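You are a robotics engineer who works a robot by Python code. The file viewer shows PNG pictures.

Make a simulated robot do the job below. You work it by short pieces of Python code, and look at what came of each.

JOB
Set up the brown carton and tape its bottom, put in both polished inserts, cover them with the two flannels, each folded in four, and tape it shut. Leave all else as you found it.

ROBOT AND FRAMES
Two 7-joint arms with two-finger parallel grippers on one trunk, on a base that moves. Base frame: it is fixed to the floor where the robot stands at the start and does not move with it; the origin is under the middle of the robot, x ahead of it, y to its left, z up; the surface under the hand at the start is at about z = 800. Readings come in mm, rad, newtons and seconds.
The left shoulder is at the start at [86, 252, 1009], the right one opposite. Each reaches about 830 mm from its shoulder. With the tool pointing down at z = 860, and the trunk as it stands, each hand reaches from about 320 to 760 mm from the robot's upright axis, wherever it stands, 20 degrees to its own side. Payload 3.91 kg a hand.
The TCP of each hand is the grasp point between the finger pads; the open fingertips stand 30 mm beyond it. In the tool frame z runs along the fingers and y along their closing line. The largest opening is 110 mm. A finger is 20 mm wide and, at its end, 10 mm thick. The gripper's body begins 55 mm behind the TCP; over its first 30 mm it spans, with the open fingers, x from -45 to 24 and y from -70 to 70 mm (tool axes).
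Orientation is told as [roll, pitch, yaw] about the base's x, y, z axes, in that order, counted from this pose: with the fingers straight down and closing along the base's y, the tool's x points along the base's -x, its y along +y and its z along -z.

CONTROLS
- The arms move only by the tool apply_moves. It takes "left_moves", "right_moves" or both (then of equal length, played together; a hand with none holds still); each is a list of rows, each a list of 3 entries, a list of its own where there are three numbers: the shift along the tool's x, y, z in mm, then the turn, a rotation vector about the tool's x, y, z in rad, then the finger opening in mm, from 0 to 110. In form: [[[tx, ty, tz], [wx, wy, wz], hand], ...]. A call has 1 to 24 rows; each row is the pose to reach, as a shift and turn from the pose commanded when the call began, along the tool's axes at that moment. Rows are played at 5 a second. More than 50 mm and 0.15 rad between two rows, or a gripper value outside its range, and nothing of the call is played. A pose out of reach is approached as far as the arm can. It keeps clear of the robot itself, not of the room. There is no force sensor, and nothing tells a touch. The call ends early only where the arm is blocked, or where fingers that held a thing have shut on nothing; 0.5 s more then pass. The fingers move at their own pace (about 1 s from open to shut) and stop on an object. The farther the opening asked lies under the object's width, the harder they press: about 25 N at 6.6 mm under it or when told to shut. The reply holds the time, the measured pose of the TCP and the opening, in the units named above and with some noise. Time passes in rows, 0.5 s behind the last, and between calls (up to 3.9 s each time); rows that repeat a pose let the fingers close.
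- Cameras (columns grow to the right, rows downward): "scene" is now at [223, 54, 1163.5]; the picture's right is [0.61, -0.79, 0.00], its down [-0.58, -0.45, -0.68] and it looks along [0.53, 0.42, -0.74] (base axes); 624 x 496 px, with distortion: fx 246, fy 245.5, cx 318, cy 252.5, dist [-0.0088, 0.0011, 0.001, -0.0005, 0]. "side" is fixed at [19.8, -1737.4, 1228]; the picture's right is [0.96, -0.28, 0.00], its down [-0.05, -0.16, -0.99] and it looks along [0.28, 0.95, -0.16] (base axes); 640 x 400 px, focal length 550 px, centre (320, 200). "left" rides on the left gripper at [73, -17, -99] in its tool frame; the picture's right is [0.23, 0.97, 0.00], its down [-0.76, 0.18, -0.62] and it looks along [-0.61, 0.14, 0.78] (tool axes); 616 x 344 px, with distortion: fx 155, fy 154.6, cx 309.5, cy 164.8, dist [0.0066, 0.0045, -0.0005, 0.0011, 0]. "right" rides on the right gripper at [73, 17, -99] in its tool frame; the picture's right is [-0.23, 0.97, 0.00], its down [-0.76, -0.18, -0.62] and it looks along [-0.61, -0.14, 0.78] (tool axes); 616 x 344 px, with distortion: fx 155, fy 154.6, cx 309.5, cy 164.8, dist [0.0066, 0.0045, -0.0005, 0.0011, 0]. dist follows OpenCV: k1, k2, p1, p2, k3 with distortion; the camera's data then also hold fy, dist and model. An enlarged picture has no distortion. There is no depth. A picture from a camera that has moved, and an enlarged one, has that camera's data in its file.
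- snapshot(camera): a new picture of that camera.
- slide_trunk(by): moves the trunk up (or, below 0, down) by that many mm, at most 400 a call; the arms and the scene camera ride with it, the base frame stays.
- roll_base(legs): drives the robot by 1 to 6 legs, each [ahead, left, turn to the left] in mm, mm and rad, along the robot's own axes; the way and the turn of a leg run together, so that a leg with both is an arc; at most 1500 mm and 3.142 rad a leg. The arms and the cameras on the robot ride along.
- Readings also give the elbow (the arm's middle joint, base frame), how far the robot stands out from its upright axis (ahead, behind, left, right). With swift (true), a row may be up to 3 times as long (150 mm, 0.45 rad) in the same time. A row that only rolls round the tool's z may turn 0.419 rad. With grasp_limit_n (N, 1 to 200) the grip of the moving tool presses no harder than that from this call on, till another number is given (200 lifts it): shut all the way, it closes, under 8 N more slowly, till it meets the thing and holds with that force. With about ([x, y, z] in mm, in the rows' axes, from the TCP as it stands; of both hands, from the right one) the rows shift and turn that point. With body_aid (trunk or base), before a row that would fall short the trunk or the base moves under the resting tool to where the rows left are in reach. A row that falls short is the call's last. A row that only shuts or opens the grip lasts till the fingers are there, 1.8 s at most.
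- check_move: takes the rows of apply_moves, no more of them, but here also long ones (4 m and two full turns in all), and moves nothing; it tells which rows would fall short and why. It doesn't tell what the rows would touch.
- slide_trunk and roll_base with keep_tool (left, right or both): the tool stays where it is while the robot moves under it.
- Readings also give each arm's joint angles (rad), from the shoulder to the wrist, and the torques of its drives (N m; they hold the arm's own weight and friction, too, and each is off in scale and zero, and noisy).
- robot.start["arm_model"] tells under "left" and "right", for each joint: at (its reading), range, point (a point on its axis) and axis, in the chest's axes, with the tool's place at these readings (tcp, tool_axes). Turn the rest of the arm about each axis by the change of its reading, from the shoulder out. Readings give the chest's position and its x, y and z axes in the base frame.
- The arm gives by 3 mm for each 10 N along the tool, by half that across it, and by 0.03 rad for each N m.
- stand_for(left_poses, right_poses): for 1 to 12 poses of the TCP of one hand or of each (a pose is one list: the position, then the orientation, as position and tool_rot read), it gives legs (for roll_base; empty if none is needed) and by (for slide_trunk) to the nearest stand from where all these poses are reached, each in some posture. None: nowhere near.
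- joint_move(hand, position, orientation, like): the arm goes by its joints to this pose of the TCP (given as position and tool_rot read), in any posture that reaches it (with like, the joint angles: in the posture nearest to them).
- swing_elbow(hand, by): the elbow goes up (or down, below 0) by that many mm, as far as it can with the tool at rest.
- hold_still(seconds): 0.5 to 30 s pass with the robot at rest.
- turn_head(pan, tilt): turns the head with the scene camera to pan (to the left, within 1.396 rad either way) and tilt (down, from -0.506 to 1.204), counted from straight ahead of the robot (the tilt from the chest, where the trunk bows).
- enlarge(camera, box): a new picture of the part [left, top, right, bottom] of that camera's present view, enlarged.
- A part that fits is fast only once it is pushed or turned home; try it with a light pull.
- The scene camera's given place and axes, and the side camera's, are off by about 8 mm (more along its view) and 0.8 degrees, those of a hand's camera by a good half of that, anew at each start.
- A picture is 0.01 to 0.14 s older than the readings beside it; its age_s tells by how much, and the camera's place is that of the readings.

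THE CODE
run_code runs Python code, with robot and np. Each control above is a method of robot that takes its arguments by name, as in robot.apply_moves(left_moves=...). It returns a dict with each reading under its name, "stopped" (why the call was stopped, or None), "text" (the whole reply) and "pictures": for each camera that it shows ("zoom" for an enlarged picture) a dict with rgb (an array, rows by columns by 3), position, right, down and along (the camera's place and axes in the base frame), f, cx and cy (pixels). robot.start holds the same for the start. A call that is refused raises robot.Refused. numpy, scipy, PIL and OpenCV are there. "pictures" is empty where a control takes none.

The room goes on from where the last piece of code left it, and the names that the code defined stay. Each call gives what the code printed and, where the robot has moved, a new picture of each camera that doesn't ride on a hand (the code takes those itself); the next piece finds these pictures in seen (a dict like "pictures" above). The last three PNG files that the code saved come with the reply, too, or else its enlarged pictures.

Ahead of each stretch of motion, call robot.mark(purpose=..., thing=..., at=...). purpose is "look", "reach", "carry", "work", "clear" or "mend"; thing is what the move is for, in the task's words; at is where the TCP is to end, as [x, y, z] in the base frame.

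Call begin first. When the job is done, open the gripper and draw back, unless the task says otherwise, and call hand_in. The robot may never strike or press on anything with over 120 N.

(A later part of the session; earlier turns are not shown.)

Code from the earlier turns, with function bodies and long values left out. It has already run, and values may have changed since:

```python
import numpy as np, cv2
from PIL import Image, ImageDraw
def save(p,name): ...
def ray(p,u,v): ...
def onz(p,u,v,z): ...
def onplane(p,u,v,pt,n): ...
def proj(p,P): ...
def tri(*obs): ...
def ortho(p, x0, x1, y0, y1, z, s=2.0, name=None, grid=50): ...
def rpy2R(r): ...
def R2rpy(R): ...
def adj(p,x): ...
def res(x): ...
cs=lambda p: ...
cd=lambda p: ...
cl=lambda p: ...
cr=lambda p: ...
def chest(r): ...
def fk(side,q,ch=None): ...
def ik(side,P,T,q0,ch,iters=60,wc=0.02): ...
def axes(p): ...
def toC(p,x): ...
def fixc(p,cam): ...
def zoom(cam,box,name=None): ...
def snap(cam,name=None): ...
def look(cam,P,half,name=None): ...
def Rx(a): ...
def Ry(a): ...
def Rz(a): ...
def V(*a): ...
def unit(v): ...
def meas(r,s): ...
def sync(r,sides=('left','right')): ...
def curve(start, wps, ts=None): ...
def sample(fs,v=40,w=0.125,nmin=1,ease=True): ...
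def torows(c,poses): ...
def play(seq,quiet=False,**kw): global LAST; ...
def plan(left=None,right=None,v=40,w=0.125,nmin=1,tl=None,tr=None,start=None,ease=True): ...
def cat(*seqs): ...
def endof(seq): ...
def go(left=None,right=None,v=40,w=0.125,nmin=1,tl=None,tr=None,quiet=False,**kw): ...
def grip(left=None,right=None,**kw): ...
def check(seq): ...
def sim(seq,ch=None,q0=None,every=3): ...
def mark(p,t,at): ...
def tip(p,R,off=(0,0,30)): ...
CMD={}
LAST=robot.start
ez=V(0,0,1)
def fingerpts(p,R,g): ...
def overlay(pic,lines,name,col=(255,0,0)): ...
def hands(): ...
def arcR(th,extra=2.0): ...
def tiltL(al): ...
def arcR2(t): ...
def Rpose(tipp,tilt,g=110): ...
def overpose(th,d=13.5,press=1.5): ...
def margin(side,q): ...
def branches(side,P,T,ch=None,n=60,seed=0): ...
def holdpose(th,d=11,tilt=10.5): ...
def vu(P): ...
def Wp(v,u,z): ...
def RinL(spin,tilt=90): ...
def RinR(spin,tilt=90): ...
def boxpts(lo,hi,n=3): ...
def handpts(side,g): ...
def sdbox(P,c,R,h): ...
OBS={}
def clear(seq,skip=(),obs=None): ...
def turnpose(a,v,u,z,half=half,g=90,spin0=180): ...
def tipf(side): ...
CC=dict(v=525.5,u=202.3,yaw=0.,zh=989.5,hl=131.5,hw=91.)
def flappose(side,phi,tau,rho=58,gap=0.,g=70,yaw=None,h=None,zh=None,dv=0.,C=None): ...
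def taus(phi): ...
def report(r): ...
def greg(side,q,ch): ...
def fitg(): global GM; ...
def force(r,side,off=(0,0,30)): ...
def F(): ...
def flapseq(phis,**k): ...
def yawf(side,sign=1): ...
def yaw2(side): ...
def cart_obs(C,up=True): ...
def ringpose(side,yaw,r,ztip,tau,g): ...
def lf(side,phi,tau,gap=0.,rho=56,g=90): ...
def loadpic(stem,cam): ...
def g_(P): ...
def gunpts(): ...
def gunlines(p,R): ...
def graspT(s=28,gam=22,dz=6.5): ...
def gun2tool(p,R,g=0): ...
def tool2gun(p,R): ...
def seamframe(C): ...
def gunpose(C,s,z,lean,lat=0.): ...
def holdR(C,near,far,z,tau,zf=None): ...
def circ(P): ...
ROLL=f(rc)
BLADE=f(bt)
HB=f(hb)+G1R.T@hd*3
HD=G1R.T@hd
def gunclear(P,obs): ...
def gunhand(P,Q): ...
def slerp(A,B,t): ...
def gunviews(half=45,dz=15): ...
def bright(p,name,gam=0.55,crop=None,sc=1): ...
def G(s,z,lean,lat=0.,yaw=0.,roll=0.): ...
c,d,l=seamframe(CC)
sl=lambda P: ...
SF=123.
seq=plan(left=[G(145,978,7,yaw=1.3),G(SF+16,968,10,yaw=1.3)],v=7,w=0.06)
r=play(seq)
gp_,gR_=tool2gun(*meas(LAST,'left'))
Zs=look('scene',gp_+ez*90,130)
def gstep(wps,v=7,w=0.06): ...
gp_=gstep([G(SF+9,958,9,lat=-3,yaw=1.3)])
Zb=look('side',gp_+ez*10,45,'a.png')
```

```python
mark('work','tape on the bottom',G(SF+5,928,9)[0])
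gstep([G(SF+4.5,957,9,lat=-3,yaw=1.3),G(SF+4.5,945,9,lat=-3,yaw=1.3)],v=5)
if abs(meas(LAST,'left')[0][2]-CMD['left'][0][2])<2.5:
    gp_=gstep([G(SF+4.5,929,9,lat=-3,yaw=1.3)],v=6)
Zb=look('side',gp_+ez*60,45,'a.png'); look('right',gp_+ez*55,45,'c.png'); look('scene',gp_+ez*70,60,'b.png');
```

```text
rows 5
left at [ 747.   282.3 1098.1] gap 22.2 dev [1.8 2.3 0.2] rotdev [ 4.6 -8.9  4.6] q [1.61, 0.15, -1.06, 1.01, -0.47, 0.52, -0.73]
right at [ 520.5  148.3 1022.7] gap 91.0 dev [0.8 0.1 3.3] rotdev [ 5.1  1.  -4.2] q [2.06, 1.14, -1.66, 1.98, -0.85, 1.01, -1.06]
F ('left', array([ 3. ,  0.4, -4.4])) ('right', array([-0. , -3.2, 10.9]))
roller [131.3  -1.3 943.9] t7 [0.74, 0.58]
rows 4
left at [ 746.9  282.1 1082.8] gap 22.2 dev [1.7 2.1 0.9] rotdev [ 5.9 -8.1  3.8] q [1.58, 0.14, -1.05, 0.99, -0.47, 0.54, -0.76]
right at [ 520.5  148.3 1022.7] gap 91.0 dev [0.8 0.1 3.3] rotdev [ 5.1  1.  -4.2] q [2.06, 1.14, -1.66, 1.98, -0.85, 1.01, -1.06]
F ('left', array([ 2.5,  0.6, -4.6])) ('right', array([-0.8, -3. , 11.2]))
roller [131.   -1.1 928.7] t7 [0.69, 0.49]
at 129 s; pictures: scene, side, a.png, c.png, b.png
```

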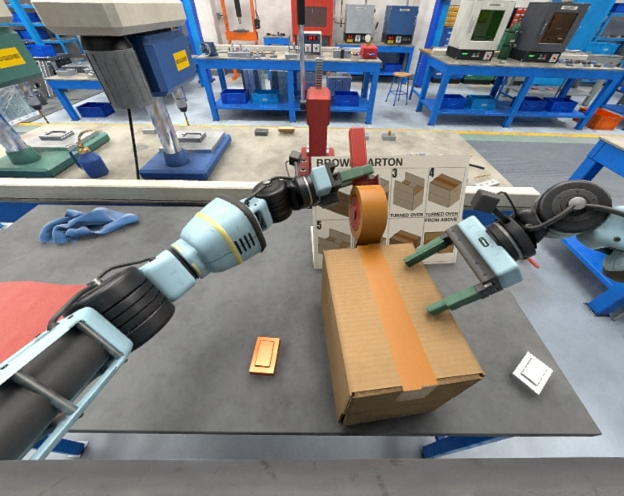

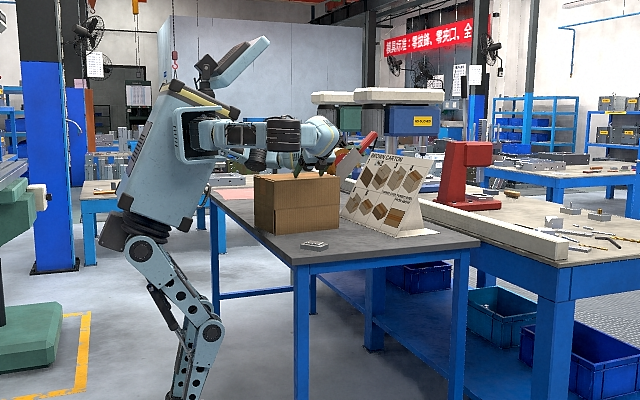

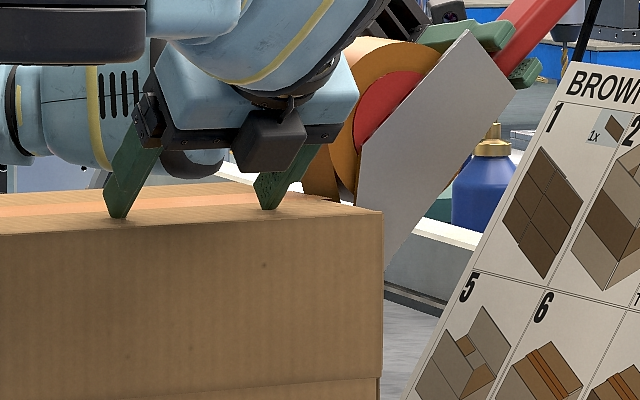

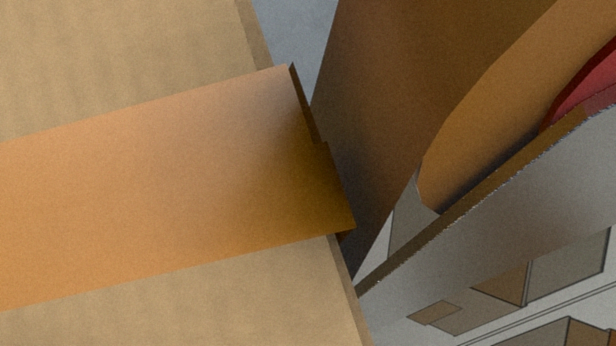

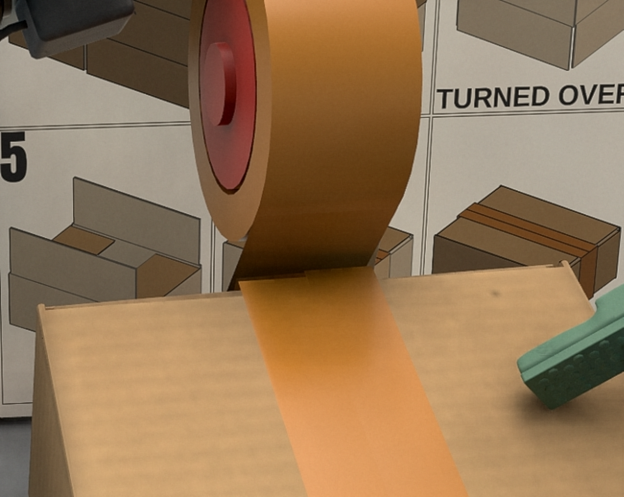

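```python
def GB(sb,zb,lean,**k):
    a=np.radians(lean); return G(sb-(BLADE[0]*np.sin(a)+BLADE[1]*np.cos(a)), zb-(BLADE[0]*np.cos(a)-BLADE[1]*np.sin(a)), lean, **k)
kw=dict(lat=-3,yaw=1.3)
mark('work','tape on the bottom',GB(112,954,-10,**kw)[0])
gp_=gstep([G(127.5,929,2,**kw),GB(114,954,-4,**kw),GB(112,954,-10,**kw)],w=0.06)
Zb=look('side',gp_+ez*60,45,'a.png'); look('right',gp_+ez*55,45,'c.png'); look('scene',gp_+ez*70,60,'b.png');
```

```text
rows 11
left at [ 692.5  269.  1118.7] gap 22.2 dev [1.4 1.3 0.4] rotdev [-2.9 -1.9  5.5] q [1.52, 0.22, -1.01, 1.28, -0.58, 0.44, -0.94]
right at [ 520.4  148.4 1022.7] gap 91.0 dev [0.7 0.2 3.3] rotdev [ 5.1  1.  -4.2] q [2.06, 1.14, -1.66, 1.98, -0.85, 1.01, -1.06]
F ('left', array([ 3.1,  0.3, -3.1])) ('right', array([-0.3, -2.9, 11.4]))
roller [130.8  -3.  931.8] t7 [0.54, 0.43]
at 132 s; pictures: scene, side, a.png, c.png, b.png
```

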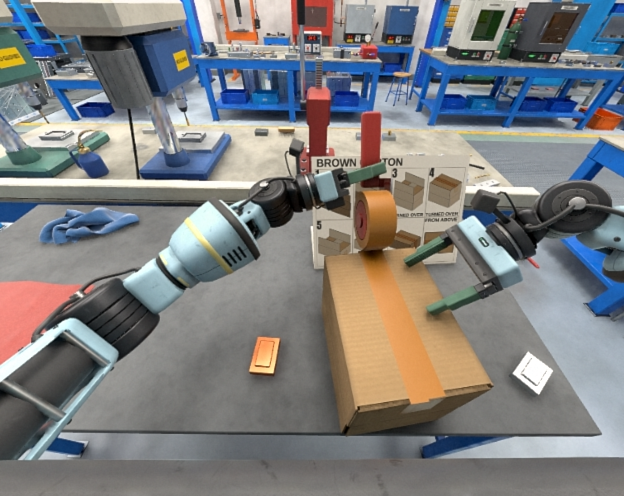

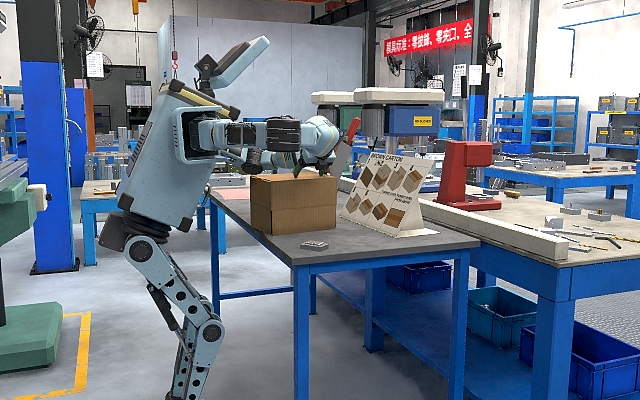

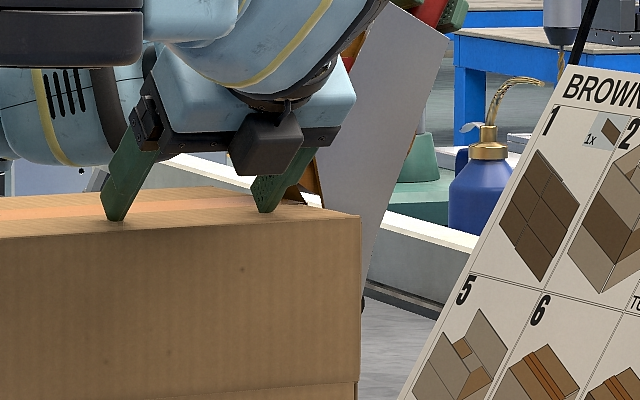

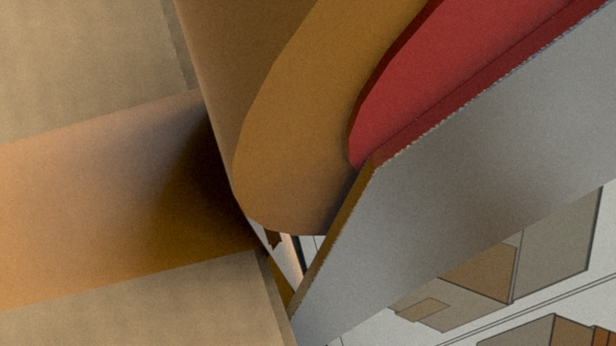

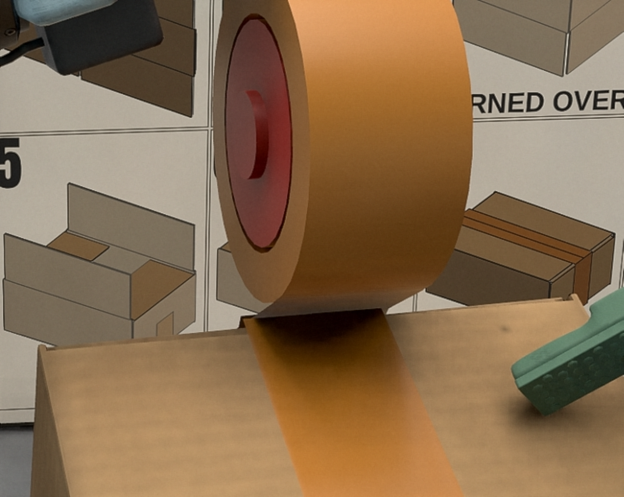

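```python
Zs=look('scene',gp_+ez*70,60)
FLc,FRc=sl(onz(Zs,39,347,992)),sl(onz(Zs,578,298,992)); print(FLc,FRc,(FLc+FRc)/2)
print('tape end',sl(onz(Zs,254,319,996)),sl(onz(Zs,382,310,996)))
gp_,gR_=tool2gun(*meas(LAST,'left')); print('roller',sl(gp_),'blade',sl(gp_+gR_@BLADE),'roll',sl(gp_+gR_@ROLL))
overlay(look('right',gp_+ez*75,60),gunlines(gp_,gR_),'a.png'); overlay(look('side',gp_+ez*60,70),gunlines(gp_,gR_),'b.png')
Zn=look('scene',Wp(380,180,880),130,'c.png')
```

```text
[104.1  94.9 992. ] [110.4 -91.1 992. ] [107.2   1.9 992. ]
tape end [106.6  23.  996. ] [106.9 -20.6 996. ]
roller [130.8  -3.  931.8] blade [113.9  -3.4 954.3] roll [ 133.9   -2.5 1053.1]
at 132 s; pictures: a.png, b.png, c.png
```

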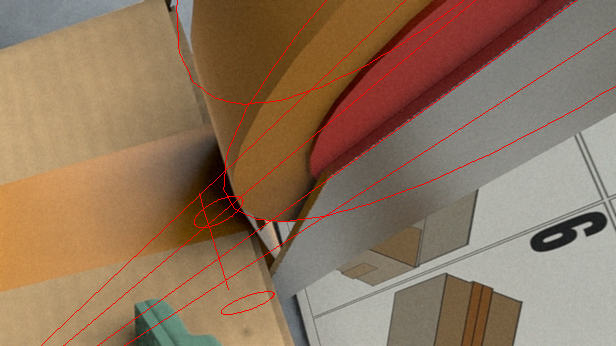

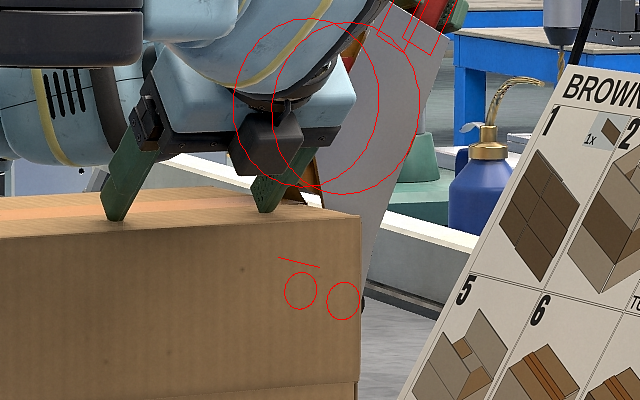

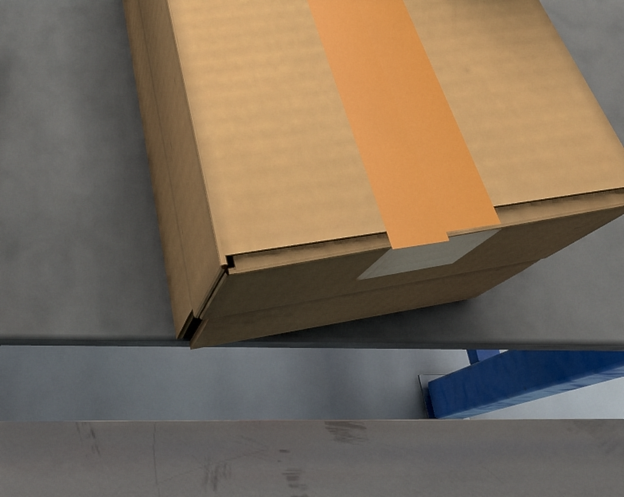

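```python
mark('clear','tape dispenser',G(160,932,-10,**kw)[0])
gp_=gstep([G(158,932,-10,**kw)],v=9)
gp_,gR_=tool2gun(*meas(LAST,'left'))
Zb=look('side',gp_+ez*20,45,'a.png'); bright(Zb,'b.png',0.6,(270,130,430,290),4); look('right',gp_+ez*45,45,'c.png');
```

```text
rows 5
left at [ 720.1  274.3 1118.2] gap 22.0 dev [ 0.5  0.8 -0.6] rotdev [-2.   2.9  1.3] q [1.56, 0.15, -0.97, 1.12, -0.57, 0.55, -0.98]
right at [ 520.2  148.2 1022.7] gap 91.0 dev [0.5 0.  3.3] rotdev [ 5.1  1.  -4.2] q [2.06, 1.14, -1.66, 1.98, -0.85, 1.01, -1.06]
F ('left', array([ 0. , -1.1, -4.8])) ('right', array([ 0.2, -3.3, 10.8]))
roller [158.   -2.6 931.6] t7 [-0.11, 0.15]
at 133 s; pictures: scene, side, a.png, b.png, c.png
```

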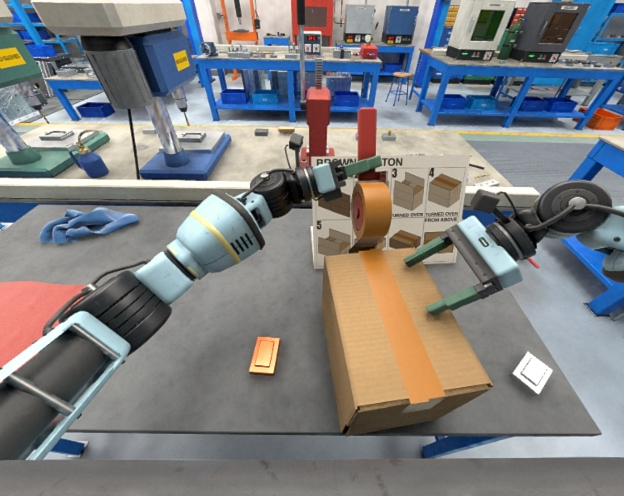

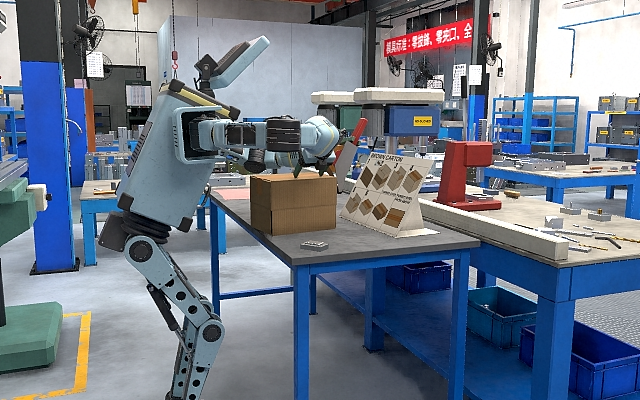

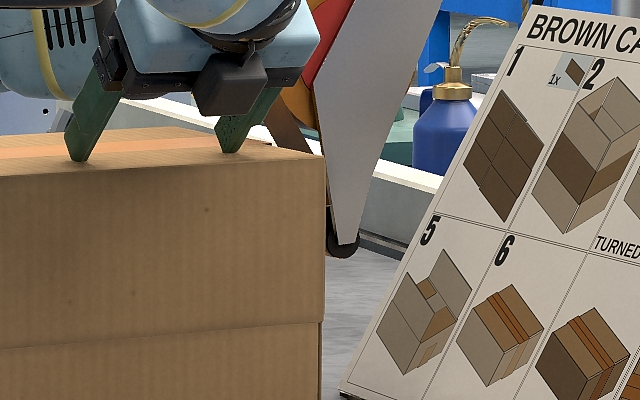

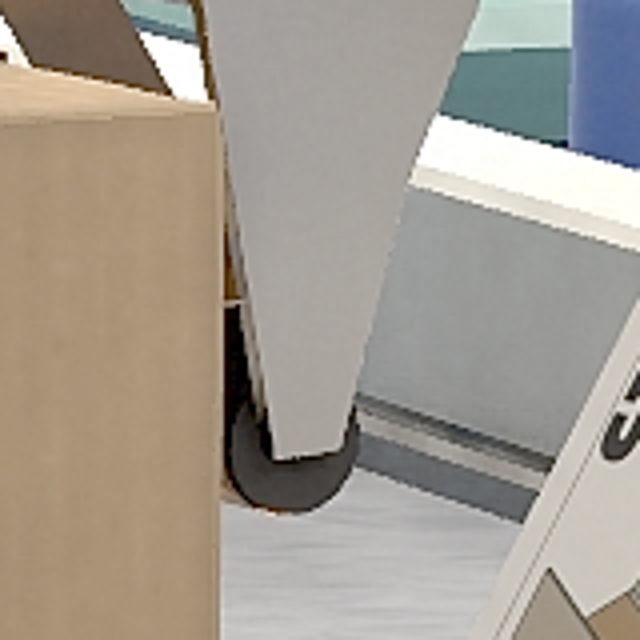

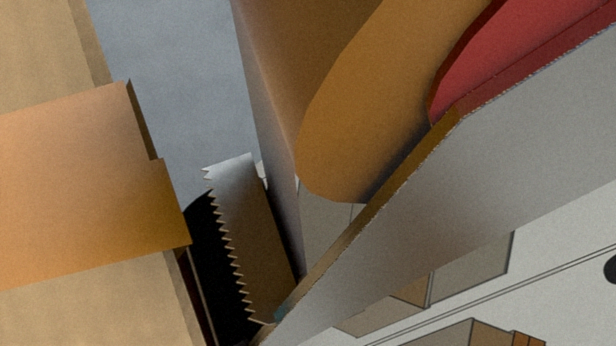

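```python
PIN=[CMD['right'][0].copy(),CMD['right'][1].copy(),90]
lk=holdR(CC,(125,-112),(225,-112),975,60)
seq=plan(right=[holdR(CC,(-20,-72),(80,-72),1012,50),holdR(CC,(80,-112),(180,-112),1005,56),lk],v=35,w=0.1); seq['left']=[CMD['left']]*len(seq['right'])
CC2=dict(CC); CC2['v']-=29; CC2['u']-=6
o=dict(OBS); o.update(cart_obs(dict(CC2,zh=994),False)); clear(seq,obs=o); gunhand(seq['left'],seq['right']); check(seq)
mark('look','tape on the bottom',lk[0])
r=play(seq)
Rz_=look('right',c+d*135+ez*955,65,'a.png'); snap('right','b.png');
```

```text
right {'box/f': (11, 0)}
left {}
hand-hand 128 6
gun-right hand [43, 37, 51, 67, 72, 72, 72]
right 7 every row is in reach
left 7 every row is in reach
rows 7
left at [ 720.4  274.  1118.2] gap 22.0 dev [ 0.8  0.5 -0.6] rotdev [-2.   2.9  1.3] q [1.56, 0.15, -0.97, 1.12, -0.57, 0.55, -0.98]
right at [693.  126.7 998.3] gap 91.0 dev [ 0.6 -0.2  0. ] rotdev [-3.8  2.8  3.9] q [1.88, 0.74, -1.53, 1.02, -0.57, 1.37, -1.56]
at 135 s; pictures: scene, side, a.png, b.png
```

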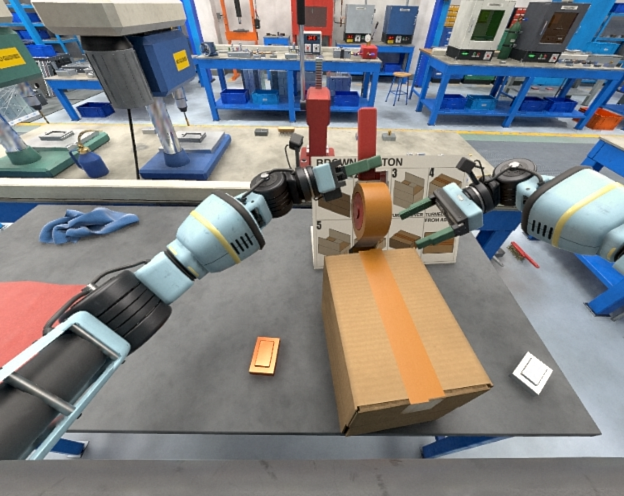

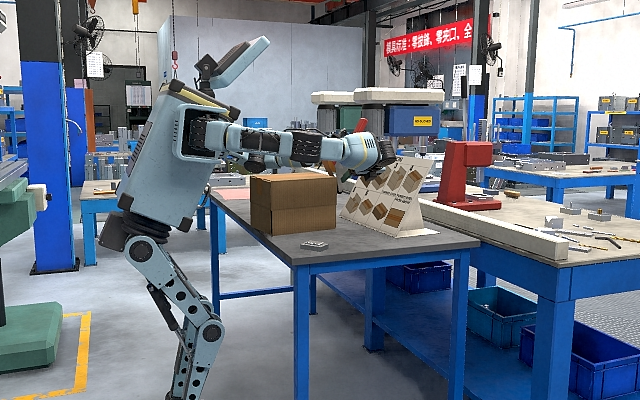

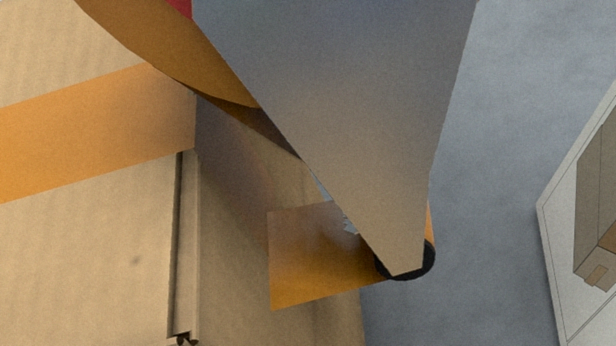

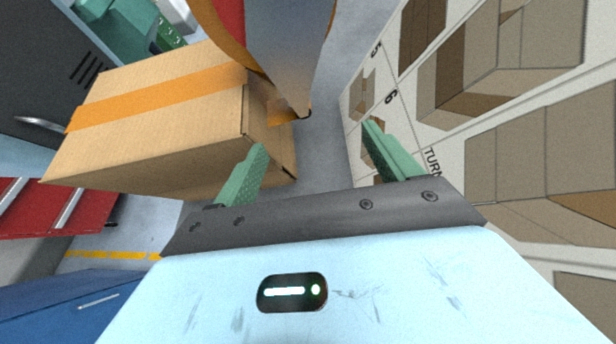

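```python
gp_,gR_=tool2gun(*meas(LAST,'left')); print('model roller',sl(gp_))
print('roller end',sl(onplane(Rz_,405,257,c-l*30,l)))
print('anchor R',sl(onplane(Rz_,272,310,c-l*26,l)),'anchor L',sl(onplane(Rz_,267,212,c+l*22,l)))
print('edge R',sl(onz(Rz_,196,148,992.5)),sl(onz(Rz_,199,340,992)),'flap end',sl(onz(Rz_,176,152,996)))
print('blade tip R',sl(onplane(Rz_,345,230,c-l*24,l)), sl(gp_+gR_@BLADE))
overlay(Rz_,gunlines(gp_,gR_)[:5],'a.png')
```

```text
model roller [158.3  -3.  931.6]
roller end [164.8 -30.  934.5]
anchor R [101.5 -26.  915.9] anchor L [102.6  22.  922.9]
edge R [112.7 -20.9 992.5] [116.7 -91.6 992. ] flap end [108.4 -25.1 996. ]
blade tip R [146.  -24.  948.7] [141.5  -3.4 954.2]
at 135 s; pictures: a.png
```

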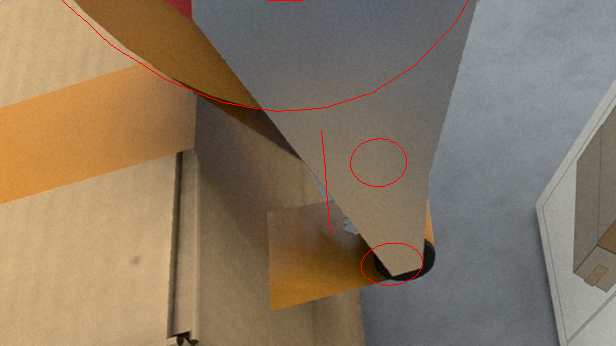

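```python
Rz2=look('right',c+d*110+ez*930-l*40,110)
P=lambda s,lat,z: c+d*s+l*lat+ez*z
lines=[[P(112.7,-24,992),P(112.7,-24,929),P(112,24,929),P(112,24,992)],[P(115.5,-92,992),P(115.5,-92,802)],[P(115.5,-92,892),P(109,92,892)],[P(115.5,-92,992),P(109,92,992)]]
overlay(Rz2,lines,'a.png'); print(sl(Rz2['position']))
bright(look('right',c+d*120+ez*945,45),'b.png',0.7,None,2)
```

```text
[ 193.6 -182.5 1110.7]
at 135 s; pictures: a.png, b.png
```

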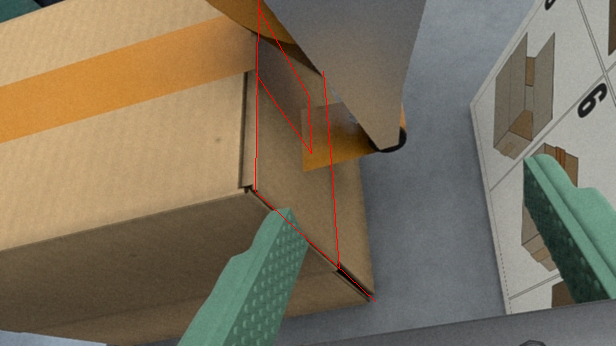

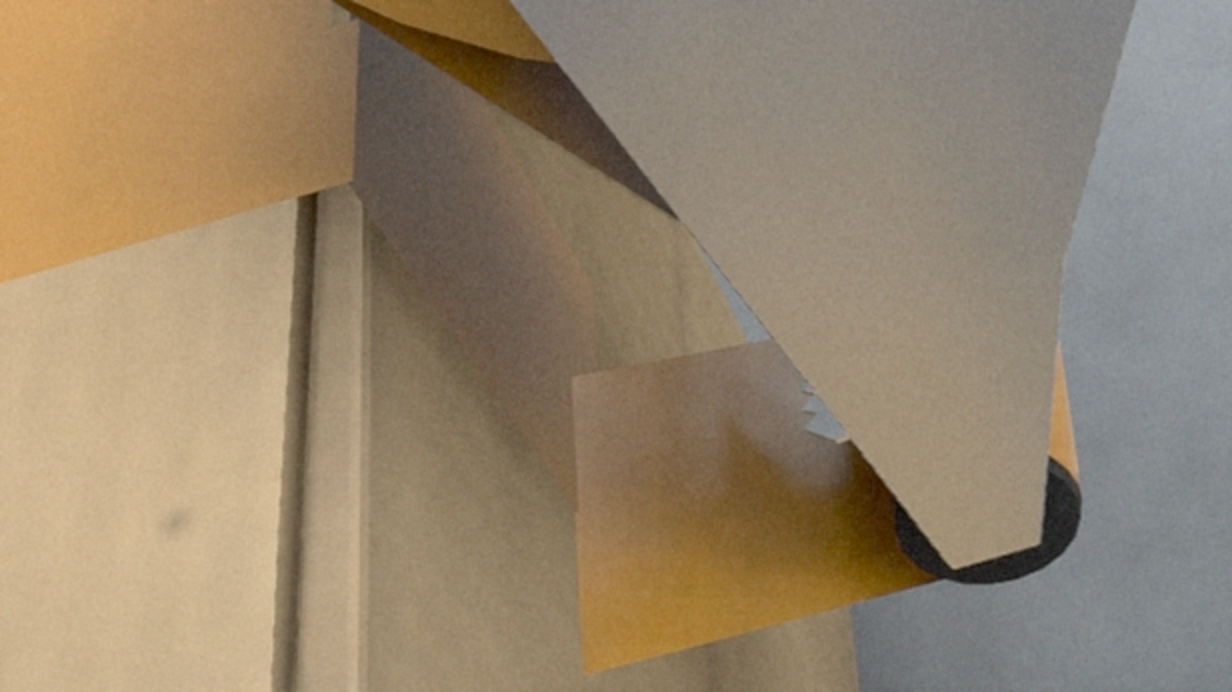

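```python
import inspect
pr=snap('right','a_right.png'); pl=snap('left','a_left.png'); ps=snap('scene','a_scene.png')
```

```text
at 135 s; pictures: a_right.png, a_left.png, a_scene.png
```

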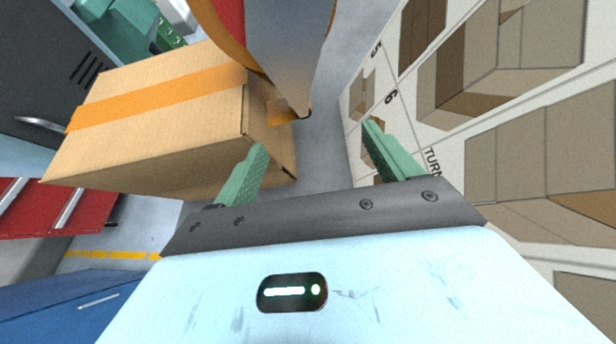

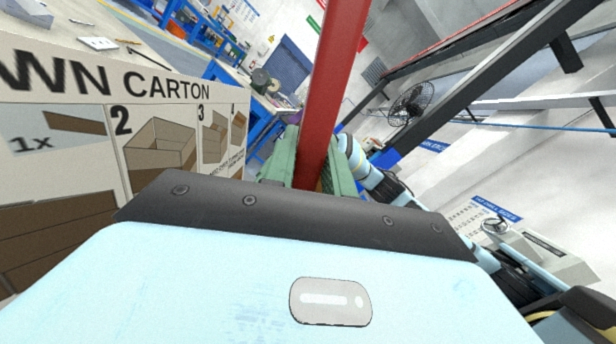

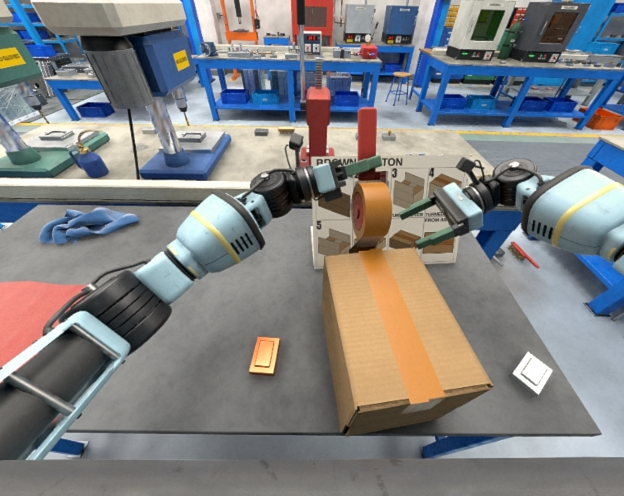

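```python
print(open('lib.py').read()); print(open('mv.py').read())
gp_,gR_=tool2gun(*meas(LAST,'left')); print(sl(gp_))
Z1=look('right',gp_+V(-15,0,10),70,'a.png')
Z2=look('side',gp_+V(-20,0,50),130,'b.png')
Z3=look('side',gp_+V(-15,0,10),55,'c.png')
```

```text
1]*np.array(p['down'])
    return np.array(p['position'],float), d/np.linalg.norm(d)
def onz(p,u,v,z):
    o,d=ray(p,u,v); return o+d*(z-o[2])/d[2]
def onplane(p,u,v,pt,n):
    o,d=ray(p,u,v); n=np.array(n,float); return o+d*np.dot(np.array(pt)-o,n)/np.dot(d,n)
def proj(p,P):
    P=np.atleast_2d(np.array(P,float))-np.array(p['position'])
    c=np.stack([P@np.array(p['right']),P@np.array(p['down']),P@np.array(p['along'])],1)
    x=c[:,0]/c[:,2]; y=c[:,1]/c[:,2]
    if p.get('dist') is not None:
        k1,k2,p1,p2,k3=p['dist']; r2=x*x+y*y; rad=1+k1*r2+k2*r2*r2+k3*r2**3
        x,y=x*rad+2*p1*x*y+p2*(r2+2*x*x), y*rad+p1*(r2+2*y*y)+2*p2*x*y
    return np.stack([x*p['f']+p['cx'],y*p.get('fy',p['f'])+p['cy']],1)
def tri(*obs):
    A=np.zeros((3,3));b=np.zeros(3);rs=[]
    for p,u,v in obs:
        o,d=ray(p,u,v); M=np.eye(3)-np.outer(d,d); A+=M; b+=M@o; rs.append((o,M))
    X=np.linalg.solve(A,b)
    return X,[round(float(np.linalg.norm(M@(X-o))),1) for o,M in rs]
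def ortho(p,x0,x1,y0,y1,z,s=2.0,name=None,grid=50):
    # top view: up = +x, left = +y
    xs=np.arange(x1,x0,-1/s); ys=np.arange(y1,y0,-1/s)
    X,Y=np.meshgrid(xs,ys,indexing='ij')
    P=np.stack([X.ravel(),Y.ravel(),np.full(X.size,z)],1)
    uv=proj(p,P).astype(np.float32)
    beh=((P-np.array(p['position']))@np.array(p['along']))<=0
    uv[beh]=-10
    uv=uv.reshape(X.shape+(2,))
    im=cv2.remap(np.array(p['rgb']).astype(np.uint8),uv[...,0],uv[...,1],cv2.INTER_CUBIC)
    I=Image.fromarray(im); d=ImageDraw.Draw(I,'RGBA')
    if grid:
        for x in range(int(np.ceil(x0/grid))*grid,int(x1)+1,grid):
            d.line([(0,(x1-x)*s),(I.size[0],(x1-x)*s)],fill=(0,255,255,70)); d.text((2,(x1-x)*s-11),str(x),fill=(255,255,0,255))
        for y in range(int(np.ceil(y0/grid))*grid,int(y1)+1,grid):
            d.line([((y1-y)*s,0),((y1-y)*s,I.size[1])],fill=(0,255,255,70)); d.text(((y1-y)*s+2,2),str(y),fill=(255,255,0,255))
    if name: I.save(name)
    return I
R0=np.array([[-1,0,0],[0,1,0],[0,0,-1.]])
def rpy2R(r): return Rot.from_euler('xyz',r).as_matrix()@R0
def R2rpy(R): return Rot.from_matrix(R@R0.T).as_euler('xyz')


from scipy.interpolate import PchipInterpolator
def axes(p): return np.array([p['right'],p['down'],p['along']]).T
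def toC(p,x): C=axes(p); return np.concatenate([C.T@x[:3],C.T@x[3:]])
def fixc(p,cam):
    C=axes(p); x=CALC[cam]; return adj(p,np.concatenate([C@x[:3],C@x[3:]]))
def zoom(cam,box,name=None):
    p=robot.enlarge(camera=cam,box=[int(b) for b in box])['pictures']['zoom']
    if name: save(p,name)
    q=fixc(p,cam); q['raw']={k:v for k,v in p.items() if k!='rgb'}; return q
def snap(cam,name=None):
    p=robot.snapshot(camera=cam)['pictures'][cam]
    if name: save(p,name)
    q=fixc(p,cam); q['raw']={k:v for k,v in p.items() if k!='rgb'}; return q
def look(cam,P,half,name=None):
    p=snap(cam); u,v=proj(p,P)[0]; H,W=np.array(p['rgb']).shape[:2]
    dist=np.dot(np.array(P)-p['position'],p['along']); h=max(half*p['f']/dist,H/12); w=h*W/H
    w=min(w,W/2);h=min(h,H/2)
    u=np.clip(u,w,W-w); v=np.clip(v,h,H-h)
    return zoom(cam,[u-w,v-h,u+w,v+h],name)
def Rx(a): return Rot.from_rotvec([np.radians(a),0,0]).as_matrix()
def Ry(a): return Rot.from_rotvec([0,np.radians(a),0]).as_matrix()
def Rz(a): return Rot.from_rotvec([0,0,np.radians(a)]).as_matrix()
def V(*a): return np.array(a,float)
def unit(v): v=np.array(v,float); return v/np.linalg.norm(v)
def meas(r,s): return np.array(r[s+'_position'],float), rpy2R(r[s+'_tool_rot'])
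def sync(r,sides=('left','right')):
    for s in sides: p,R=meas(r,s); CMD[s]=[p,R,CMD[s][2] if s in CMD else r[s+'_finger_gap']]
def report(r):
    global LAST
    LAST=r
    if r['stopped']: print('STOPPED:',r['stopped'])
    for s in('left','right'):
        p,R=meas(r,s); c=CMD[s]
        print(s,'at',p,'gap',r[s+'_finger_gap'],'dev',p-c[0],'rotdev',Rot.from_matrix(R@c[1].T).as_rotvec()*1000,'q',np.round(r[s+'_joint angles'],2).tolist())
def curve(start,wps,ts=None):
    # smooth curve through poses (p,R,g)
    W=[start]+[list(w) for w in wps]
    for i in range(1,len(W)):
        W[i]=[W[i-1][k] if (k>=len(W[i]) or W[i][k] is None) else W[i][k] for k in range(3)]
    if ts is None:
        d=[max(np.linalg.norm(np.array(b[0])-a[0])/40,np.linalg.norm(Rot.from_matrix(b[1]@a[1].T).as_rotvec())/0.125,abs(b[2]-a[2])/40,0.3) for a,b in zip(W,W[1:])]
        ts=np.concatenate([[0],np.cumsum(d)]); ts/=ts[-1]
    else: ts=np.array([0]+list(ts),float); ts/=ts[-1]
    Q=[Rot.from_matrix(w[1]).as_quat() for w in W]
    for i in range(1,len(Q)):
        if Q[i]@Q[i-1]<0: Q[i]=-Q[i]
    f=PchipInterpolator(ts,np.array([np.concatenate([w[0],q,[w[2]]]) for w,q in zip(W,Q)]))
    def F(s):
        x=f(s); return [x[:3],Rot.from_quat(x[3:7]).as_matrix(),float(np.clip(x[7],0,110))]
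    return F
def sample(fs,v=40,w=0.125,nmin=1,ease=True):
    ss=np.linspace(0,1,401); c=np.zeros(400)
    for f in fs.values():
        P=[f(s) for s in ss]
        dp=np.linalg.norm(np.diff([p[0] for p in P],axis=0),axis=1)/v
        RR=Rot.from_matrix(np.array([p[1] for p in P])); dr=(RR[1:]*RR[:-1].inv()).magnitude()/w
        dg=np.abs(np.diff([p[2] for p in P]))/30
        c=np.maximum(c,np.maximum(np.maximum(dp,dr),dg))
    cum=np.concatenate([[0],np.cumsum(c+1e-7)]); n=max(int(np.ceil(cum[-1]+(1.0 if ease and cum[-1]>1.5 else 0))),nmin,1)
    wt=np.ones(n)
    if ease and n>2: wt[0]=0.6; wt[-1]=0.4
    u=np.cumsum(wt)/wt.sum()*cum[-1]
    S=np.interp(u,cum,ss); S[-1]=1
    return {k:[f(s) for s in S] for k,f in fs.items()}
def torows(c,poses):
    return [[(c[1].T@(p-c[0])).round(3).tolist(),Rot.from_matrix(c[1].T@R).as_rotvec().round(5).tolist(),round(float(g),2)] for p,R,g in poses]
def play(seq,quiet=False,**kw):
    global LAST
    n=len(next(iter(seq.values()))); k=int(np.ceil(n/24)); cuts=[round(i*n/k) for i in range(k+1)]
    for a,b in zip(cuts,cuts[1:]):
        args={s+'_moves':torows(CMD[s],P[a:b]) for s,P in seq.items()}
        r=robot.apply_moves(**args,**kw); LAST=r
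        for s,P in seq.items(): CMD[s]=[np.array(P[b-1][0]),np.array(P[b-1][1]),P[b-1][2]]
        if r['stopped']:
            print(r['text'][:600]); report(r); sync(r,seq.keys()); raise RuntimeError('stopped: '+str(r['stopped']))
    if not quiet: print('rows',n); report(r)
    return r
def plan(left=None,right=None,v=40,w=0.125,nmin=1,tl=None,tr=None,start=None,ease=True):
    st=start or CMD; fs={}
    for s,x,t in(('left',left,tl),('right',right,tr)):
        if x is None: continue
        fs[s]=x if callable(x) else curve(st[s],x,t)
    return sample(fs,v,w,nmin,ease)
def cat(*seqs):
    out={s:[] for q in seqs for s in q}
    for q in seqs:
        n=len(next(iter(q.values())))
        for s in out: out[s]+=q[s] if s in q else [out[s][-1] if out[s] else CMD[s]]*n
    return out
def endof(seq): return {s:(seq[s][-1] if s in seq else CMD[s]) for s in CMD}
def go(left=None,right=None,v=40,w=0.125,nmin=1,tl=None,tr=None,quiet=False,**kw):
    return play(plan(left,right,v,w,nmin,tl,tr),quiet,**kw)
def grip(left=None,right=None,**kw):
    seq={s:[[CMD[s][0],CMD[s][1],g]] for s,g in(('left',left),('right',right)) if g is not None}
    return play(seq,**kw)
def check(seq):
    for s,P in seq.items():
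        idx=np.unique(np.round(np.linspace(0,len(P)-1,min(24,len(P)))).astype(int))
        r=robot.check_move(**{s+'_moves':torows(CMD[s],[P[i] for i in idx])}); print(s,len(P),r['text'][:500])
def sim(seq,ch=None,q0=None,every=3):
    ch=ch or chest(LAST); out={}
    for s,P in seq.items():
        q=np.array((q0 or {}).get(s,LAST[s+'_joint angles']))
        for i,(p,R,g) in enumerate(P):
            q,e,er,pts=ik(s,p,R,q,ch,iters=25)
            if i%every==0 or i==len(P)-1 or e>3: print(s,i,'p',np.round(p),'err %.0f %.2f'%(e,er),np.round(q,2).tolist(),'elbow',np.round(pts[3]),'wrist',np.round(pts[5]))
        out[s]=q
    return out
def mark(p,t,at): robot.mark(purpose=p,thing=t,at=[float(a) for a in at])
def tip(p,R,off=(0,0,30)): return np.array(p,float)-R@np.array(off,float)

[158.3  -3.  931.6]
at 135 s; pictures: a.png, b.png, c.png
```

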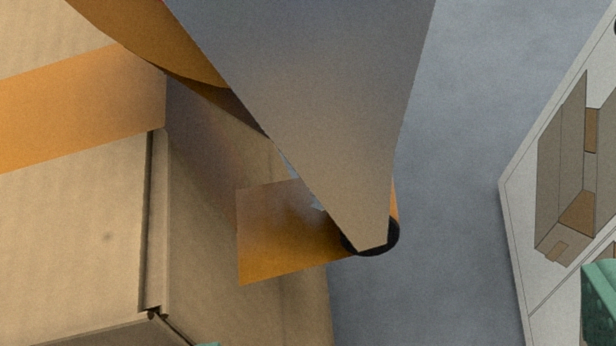

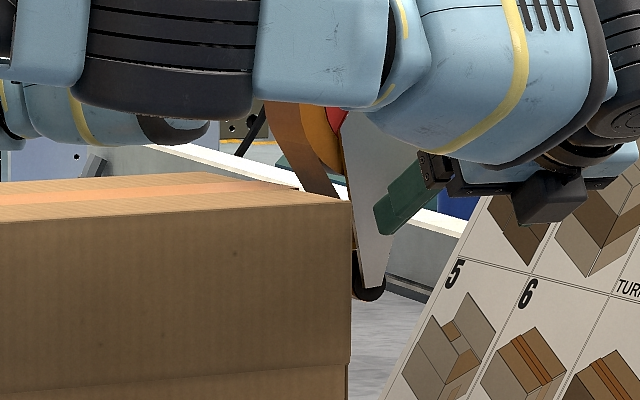

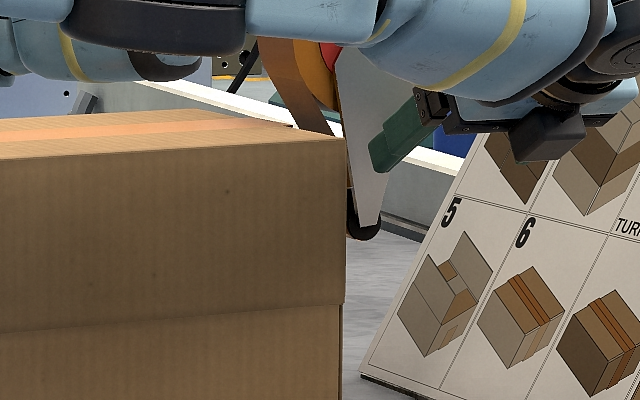

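```python
Z1=zoom('right',[265,80,325,135],'a.png')
Z2=zoom('scene',[300,145,470,280],'b.png')
Z3=zoom('side',[380,170,520,300],'c.png')
import os; print(sorted(os.listdir('.')))
```

```text
['.link', '.mark', '.new', '.shown', 'a.png', 'a_left.png', 'a_right.png', 'a_scene.png', 'b.png', 'c.png', 'col.py', 'gun.py', 'kin.py', 'l.png', 'lib.py', 'mv.py', 'now.json', 'pics', 'printed.txt', 'r.png', 'z.png']
at 135 s; pictures: a.png, b.png, c.png
```

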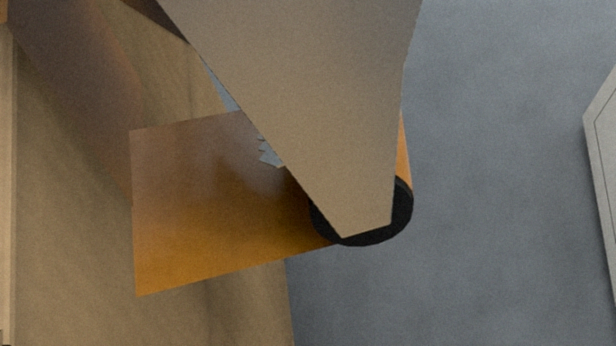

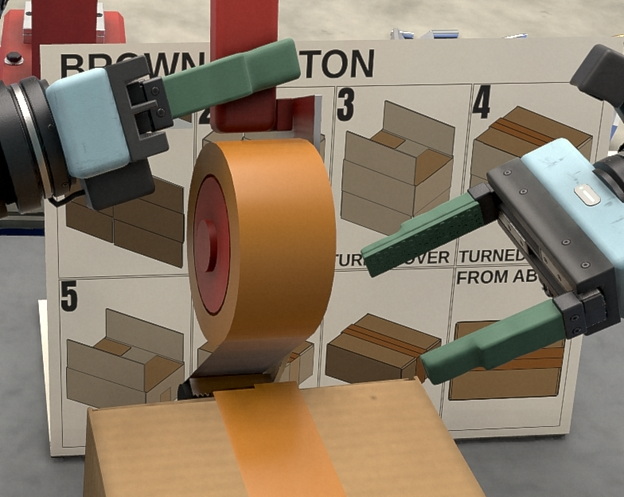

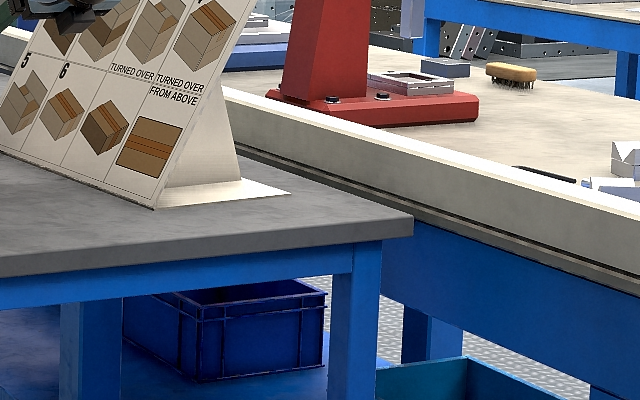

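```python
gp_,gR_=tool2gun(*meas(LAST,'left'))
Z1=zoom('right',[255,85,325,130],'a.png')
Z2=zoom('right',[175,0,375,140],'b.png')
def big(Z,name,k=2):
    I=Image.fromarray(np.array(Z['rgb']).astype(np.uint8)); I=I.resize((I.size[0]*k,I.size[1]*k),Image.BICUBIC); I.save(name)
big(Z1,'a.png'); big(Z2,'b.png')
overlay(Z2,gunlines(gp_,gR_),'c.png')
print(ROLL,BLADE,HB,HD, Z1['rgb'].shape)
```

```text
[118.9  24.2   0. ] [ 25.1 -12.7   0. ] [145.1  86.1   0. ] [0.8 0.6 0. ] (346, 616, 3)
at 135 s; pictures: a.png, b.png, c.png
```

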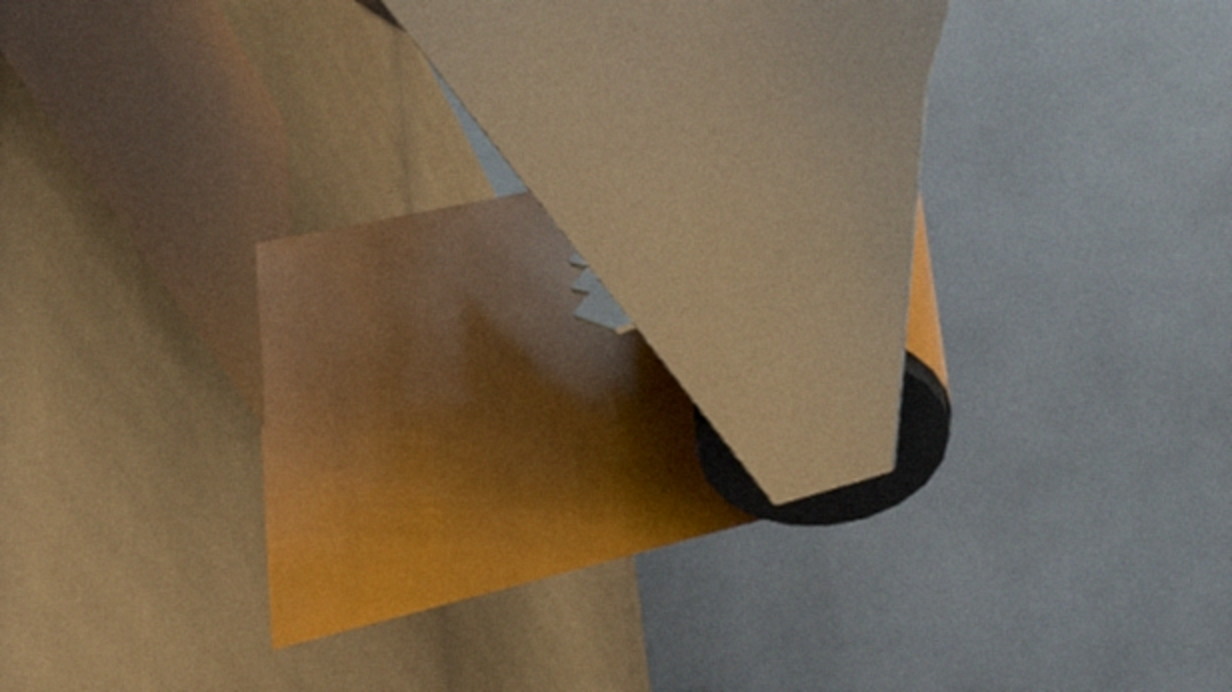

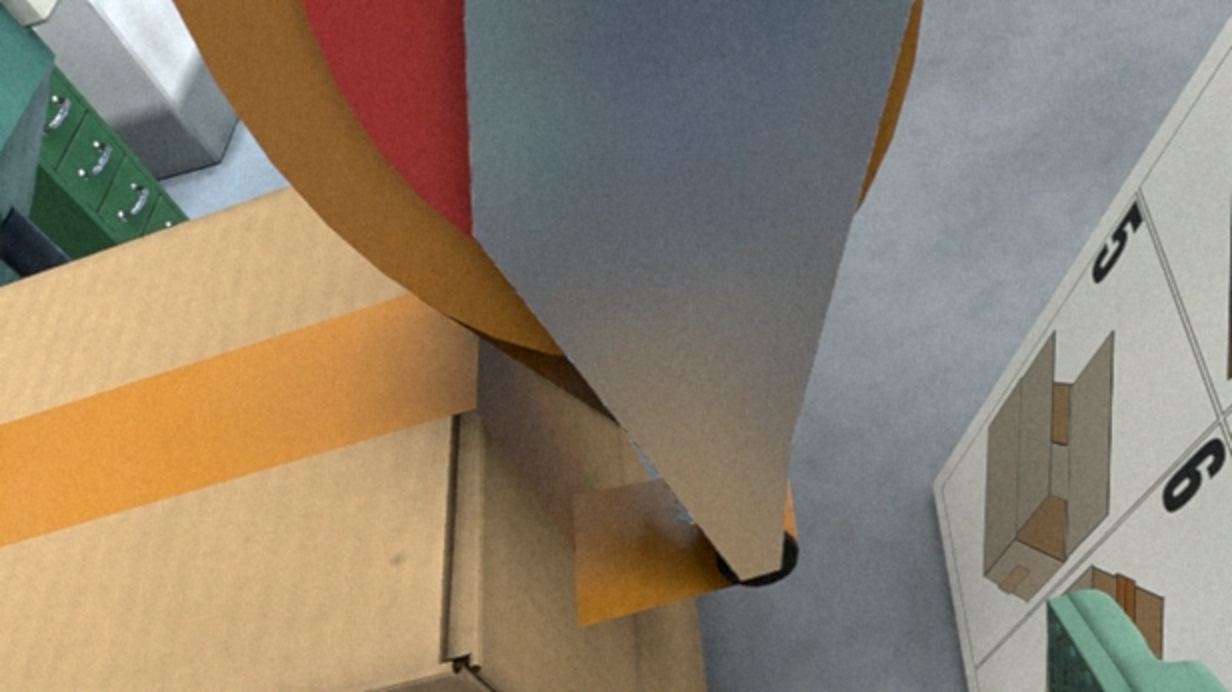

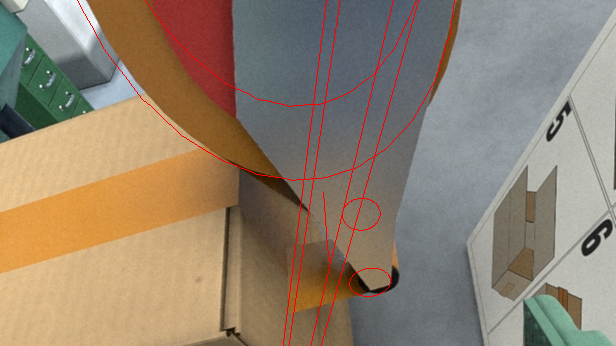

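```python
c,d,l=seamframe(CC)
def gz(Z,u,v,z,k=2):
    X=onplane(Z,u/k,v/k,gp_+gR_[:,2]*z,gR_[:,2]); return gR_.T@(X-gp_), sl(X)
for nm,(u,v),z in [('plate bl',(778,504),-32),('plate br',(893,470),-32),('roller l',(695,430),-27),('roller r',(950,415),-27),('roller bot',(820,525),-27),('tooth',(575,315),-25),('blade base',(620,333),-27),('anchor near',(275,648),-24),('anchor far',(257,243),24),('span at roller',(760,520),-24)]:
    print(nm,*gz(Z1,u,v,z))
for nm,(u,v),z in [('plate kink',(473,238),-32),('plate top l',(465,0),-32),('plate r1',(857,212),-32),('plate r2',(793,435),-32),('plate r3',(912,0),-32),('tape edge near',(476,408),-24),('tape edge far',(476,300),24),('feed1',(452,320),-24),('feed2',(612,418),-24),('roll a',(330,230),-25),('roll b',(175,0),-25),('roll c',(560,357),-25),('roll d',(920,20),-25)]:
    print(nm,*gz(Z2,u,v,z))
```

```text
plate bl [ -0.3  -0.  -32. ] [159.1 -35.  931.3]
plate br [ -1.4  11.2 -32. ] [170.4 -34.7 932.2]
roller l [  7.2  -4.5 -27. ] [153.3 -30.1 937.9]
roller r [ -2.9  17.1 -27. ] [176.3 -29.6 931.7]
roller bot [-11.    0.2 -27. ] [161.  -30.  920.8]
tooth [ 23.2  -8.  -25. ] [147.  -28.2 953.1]
blade base [ 21.3  -4.8 -27. ] [150.6 -30.2 951.8]
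anchor near [ -3.5 -57.9 -24. ] [102.4 -28.4 918.3]
anchor far [  2.5 -54.5  24. ] [103.5  19.7 924.7]
span at roller [-10.8  -5.9 -24. ] [154.9 -27.1 920. ]
plate kink [103.9  -3.7 -32. ] [ 137.7  -35.4 1033.4]
plate top l [128.   16.5 -32. ] [ 153.5  -35.  1060.6]
plate r1 [ 78.7  58.4 -32. ] [ 203.2  -33.8 1019.1]
plate r2 [ 39.8  31.1 -32. ] [182.9 -34.4 976.1]
plate r3 [102.2  73.8 -32. ] [ 214.3  -33.5 1044.9]
tape edge near [ 72.7 -30.9 -24. ] [116.  -27.9 998. ]
tape edge far [ 66.9 -37.6  24. ] [109.3  19.9 991.1]
feed1 [ 90.3 -21.3 -24. ] [ 122.5  -27.8 1016.9]
feed2 [ 56.8  -6.2 -24. ] [143.1 -27.3 986.6]
roll a [112.3 -27.5 -25. ] [ 112.6  -29.  1037.5]
roll b [142.1 -21.3 -25. ] [ 113.7  -28.9 1068. ]
roll c [ 75.  -7. -25.] [ 139.2  -28.4 1004.4]
roll d [ 96.1  75.1 -25. ] [ 216.4  -26.5 1039.2]
at 135 s; pictures: none, as the robot has not moved
```

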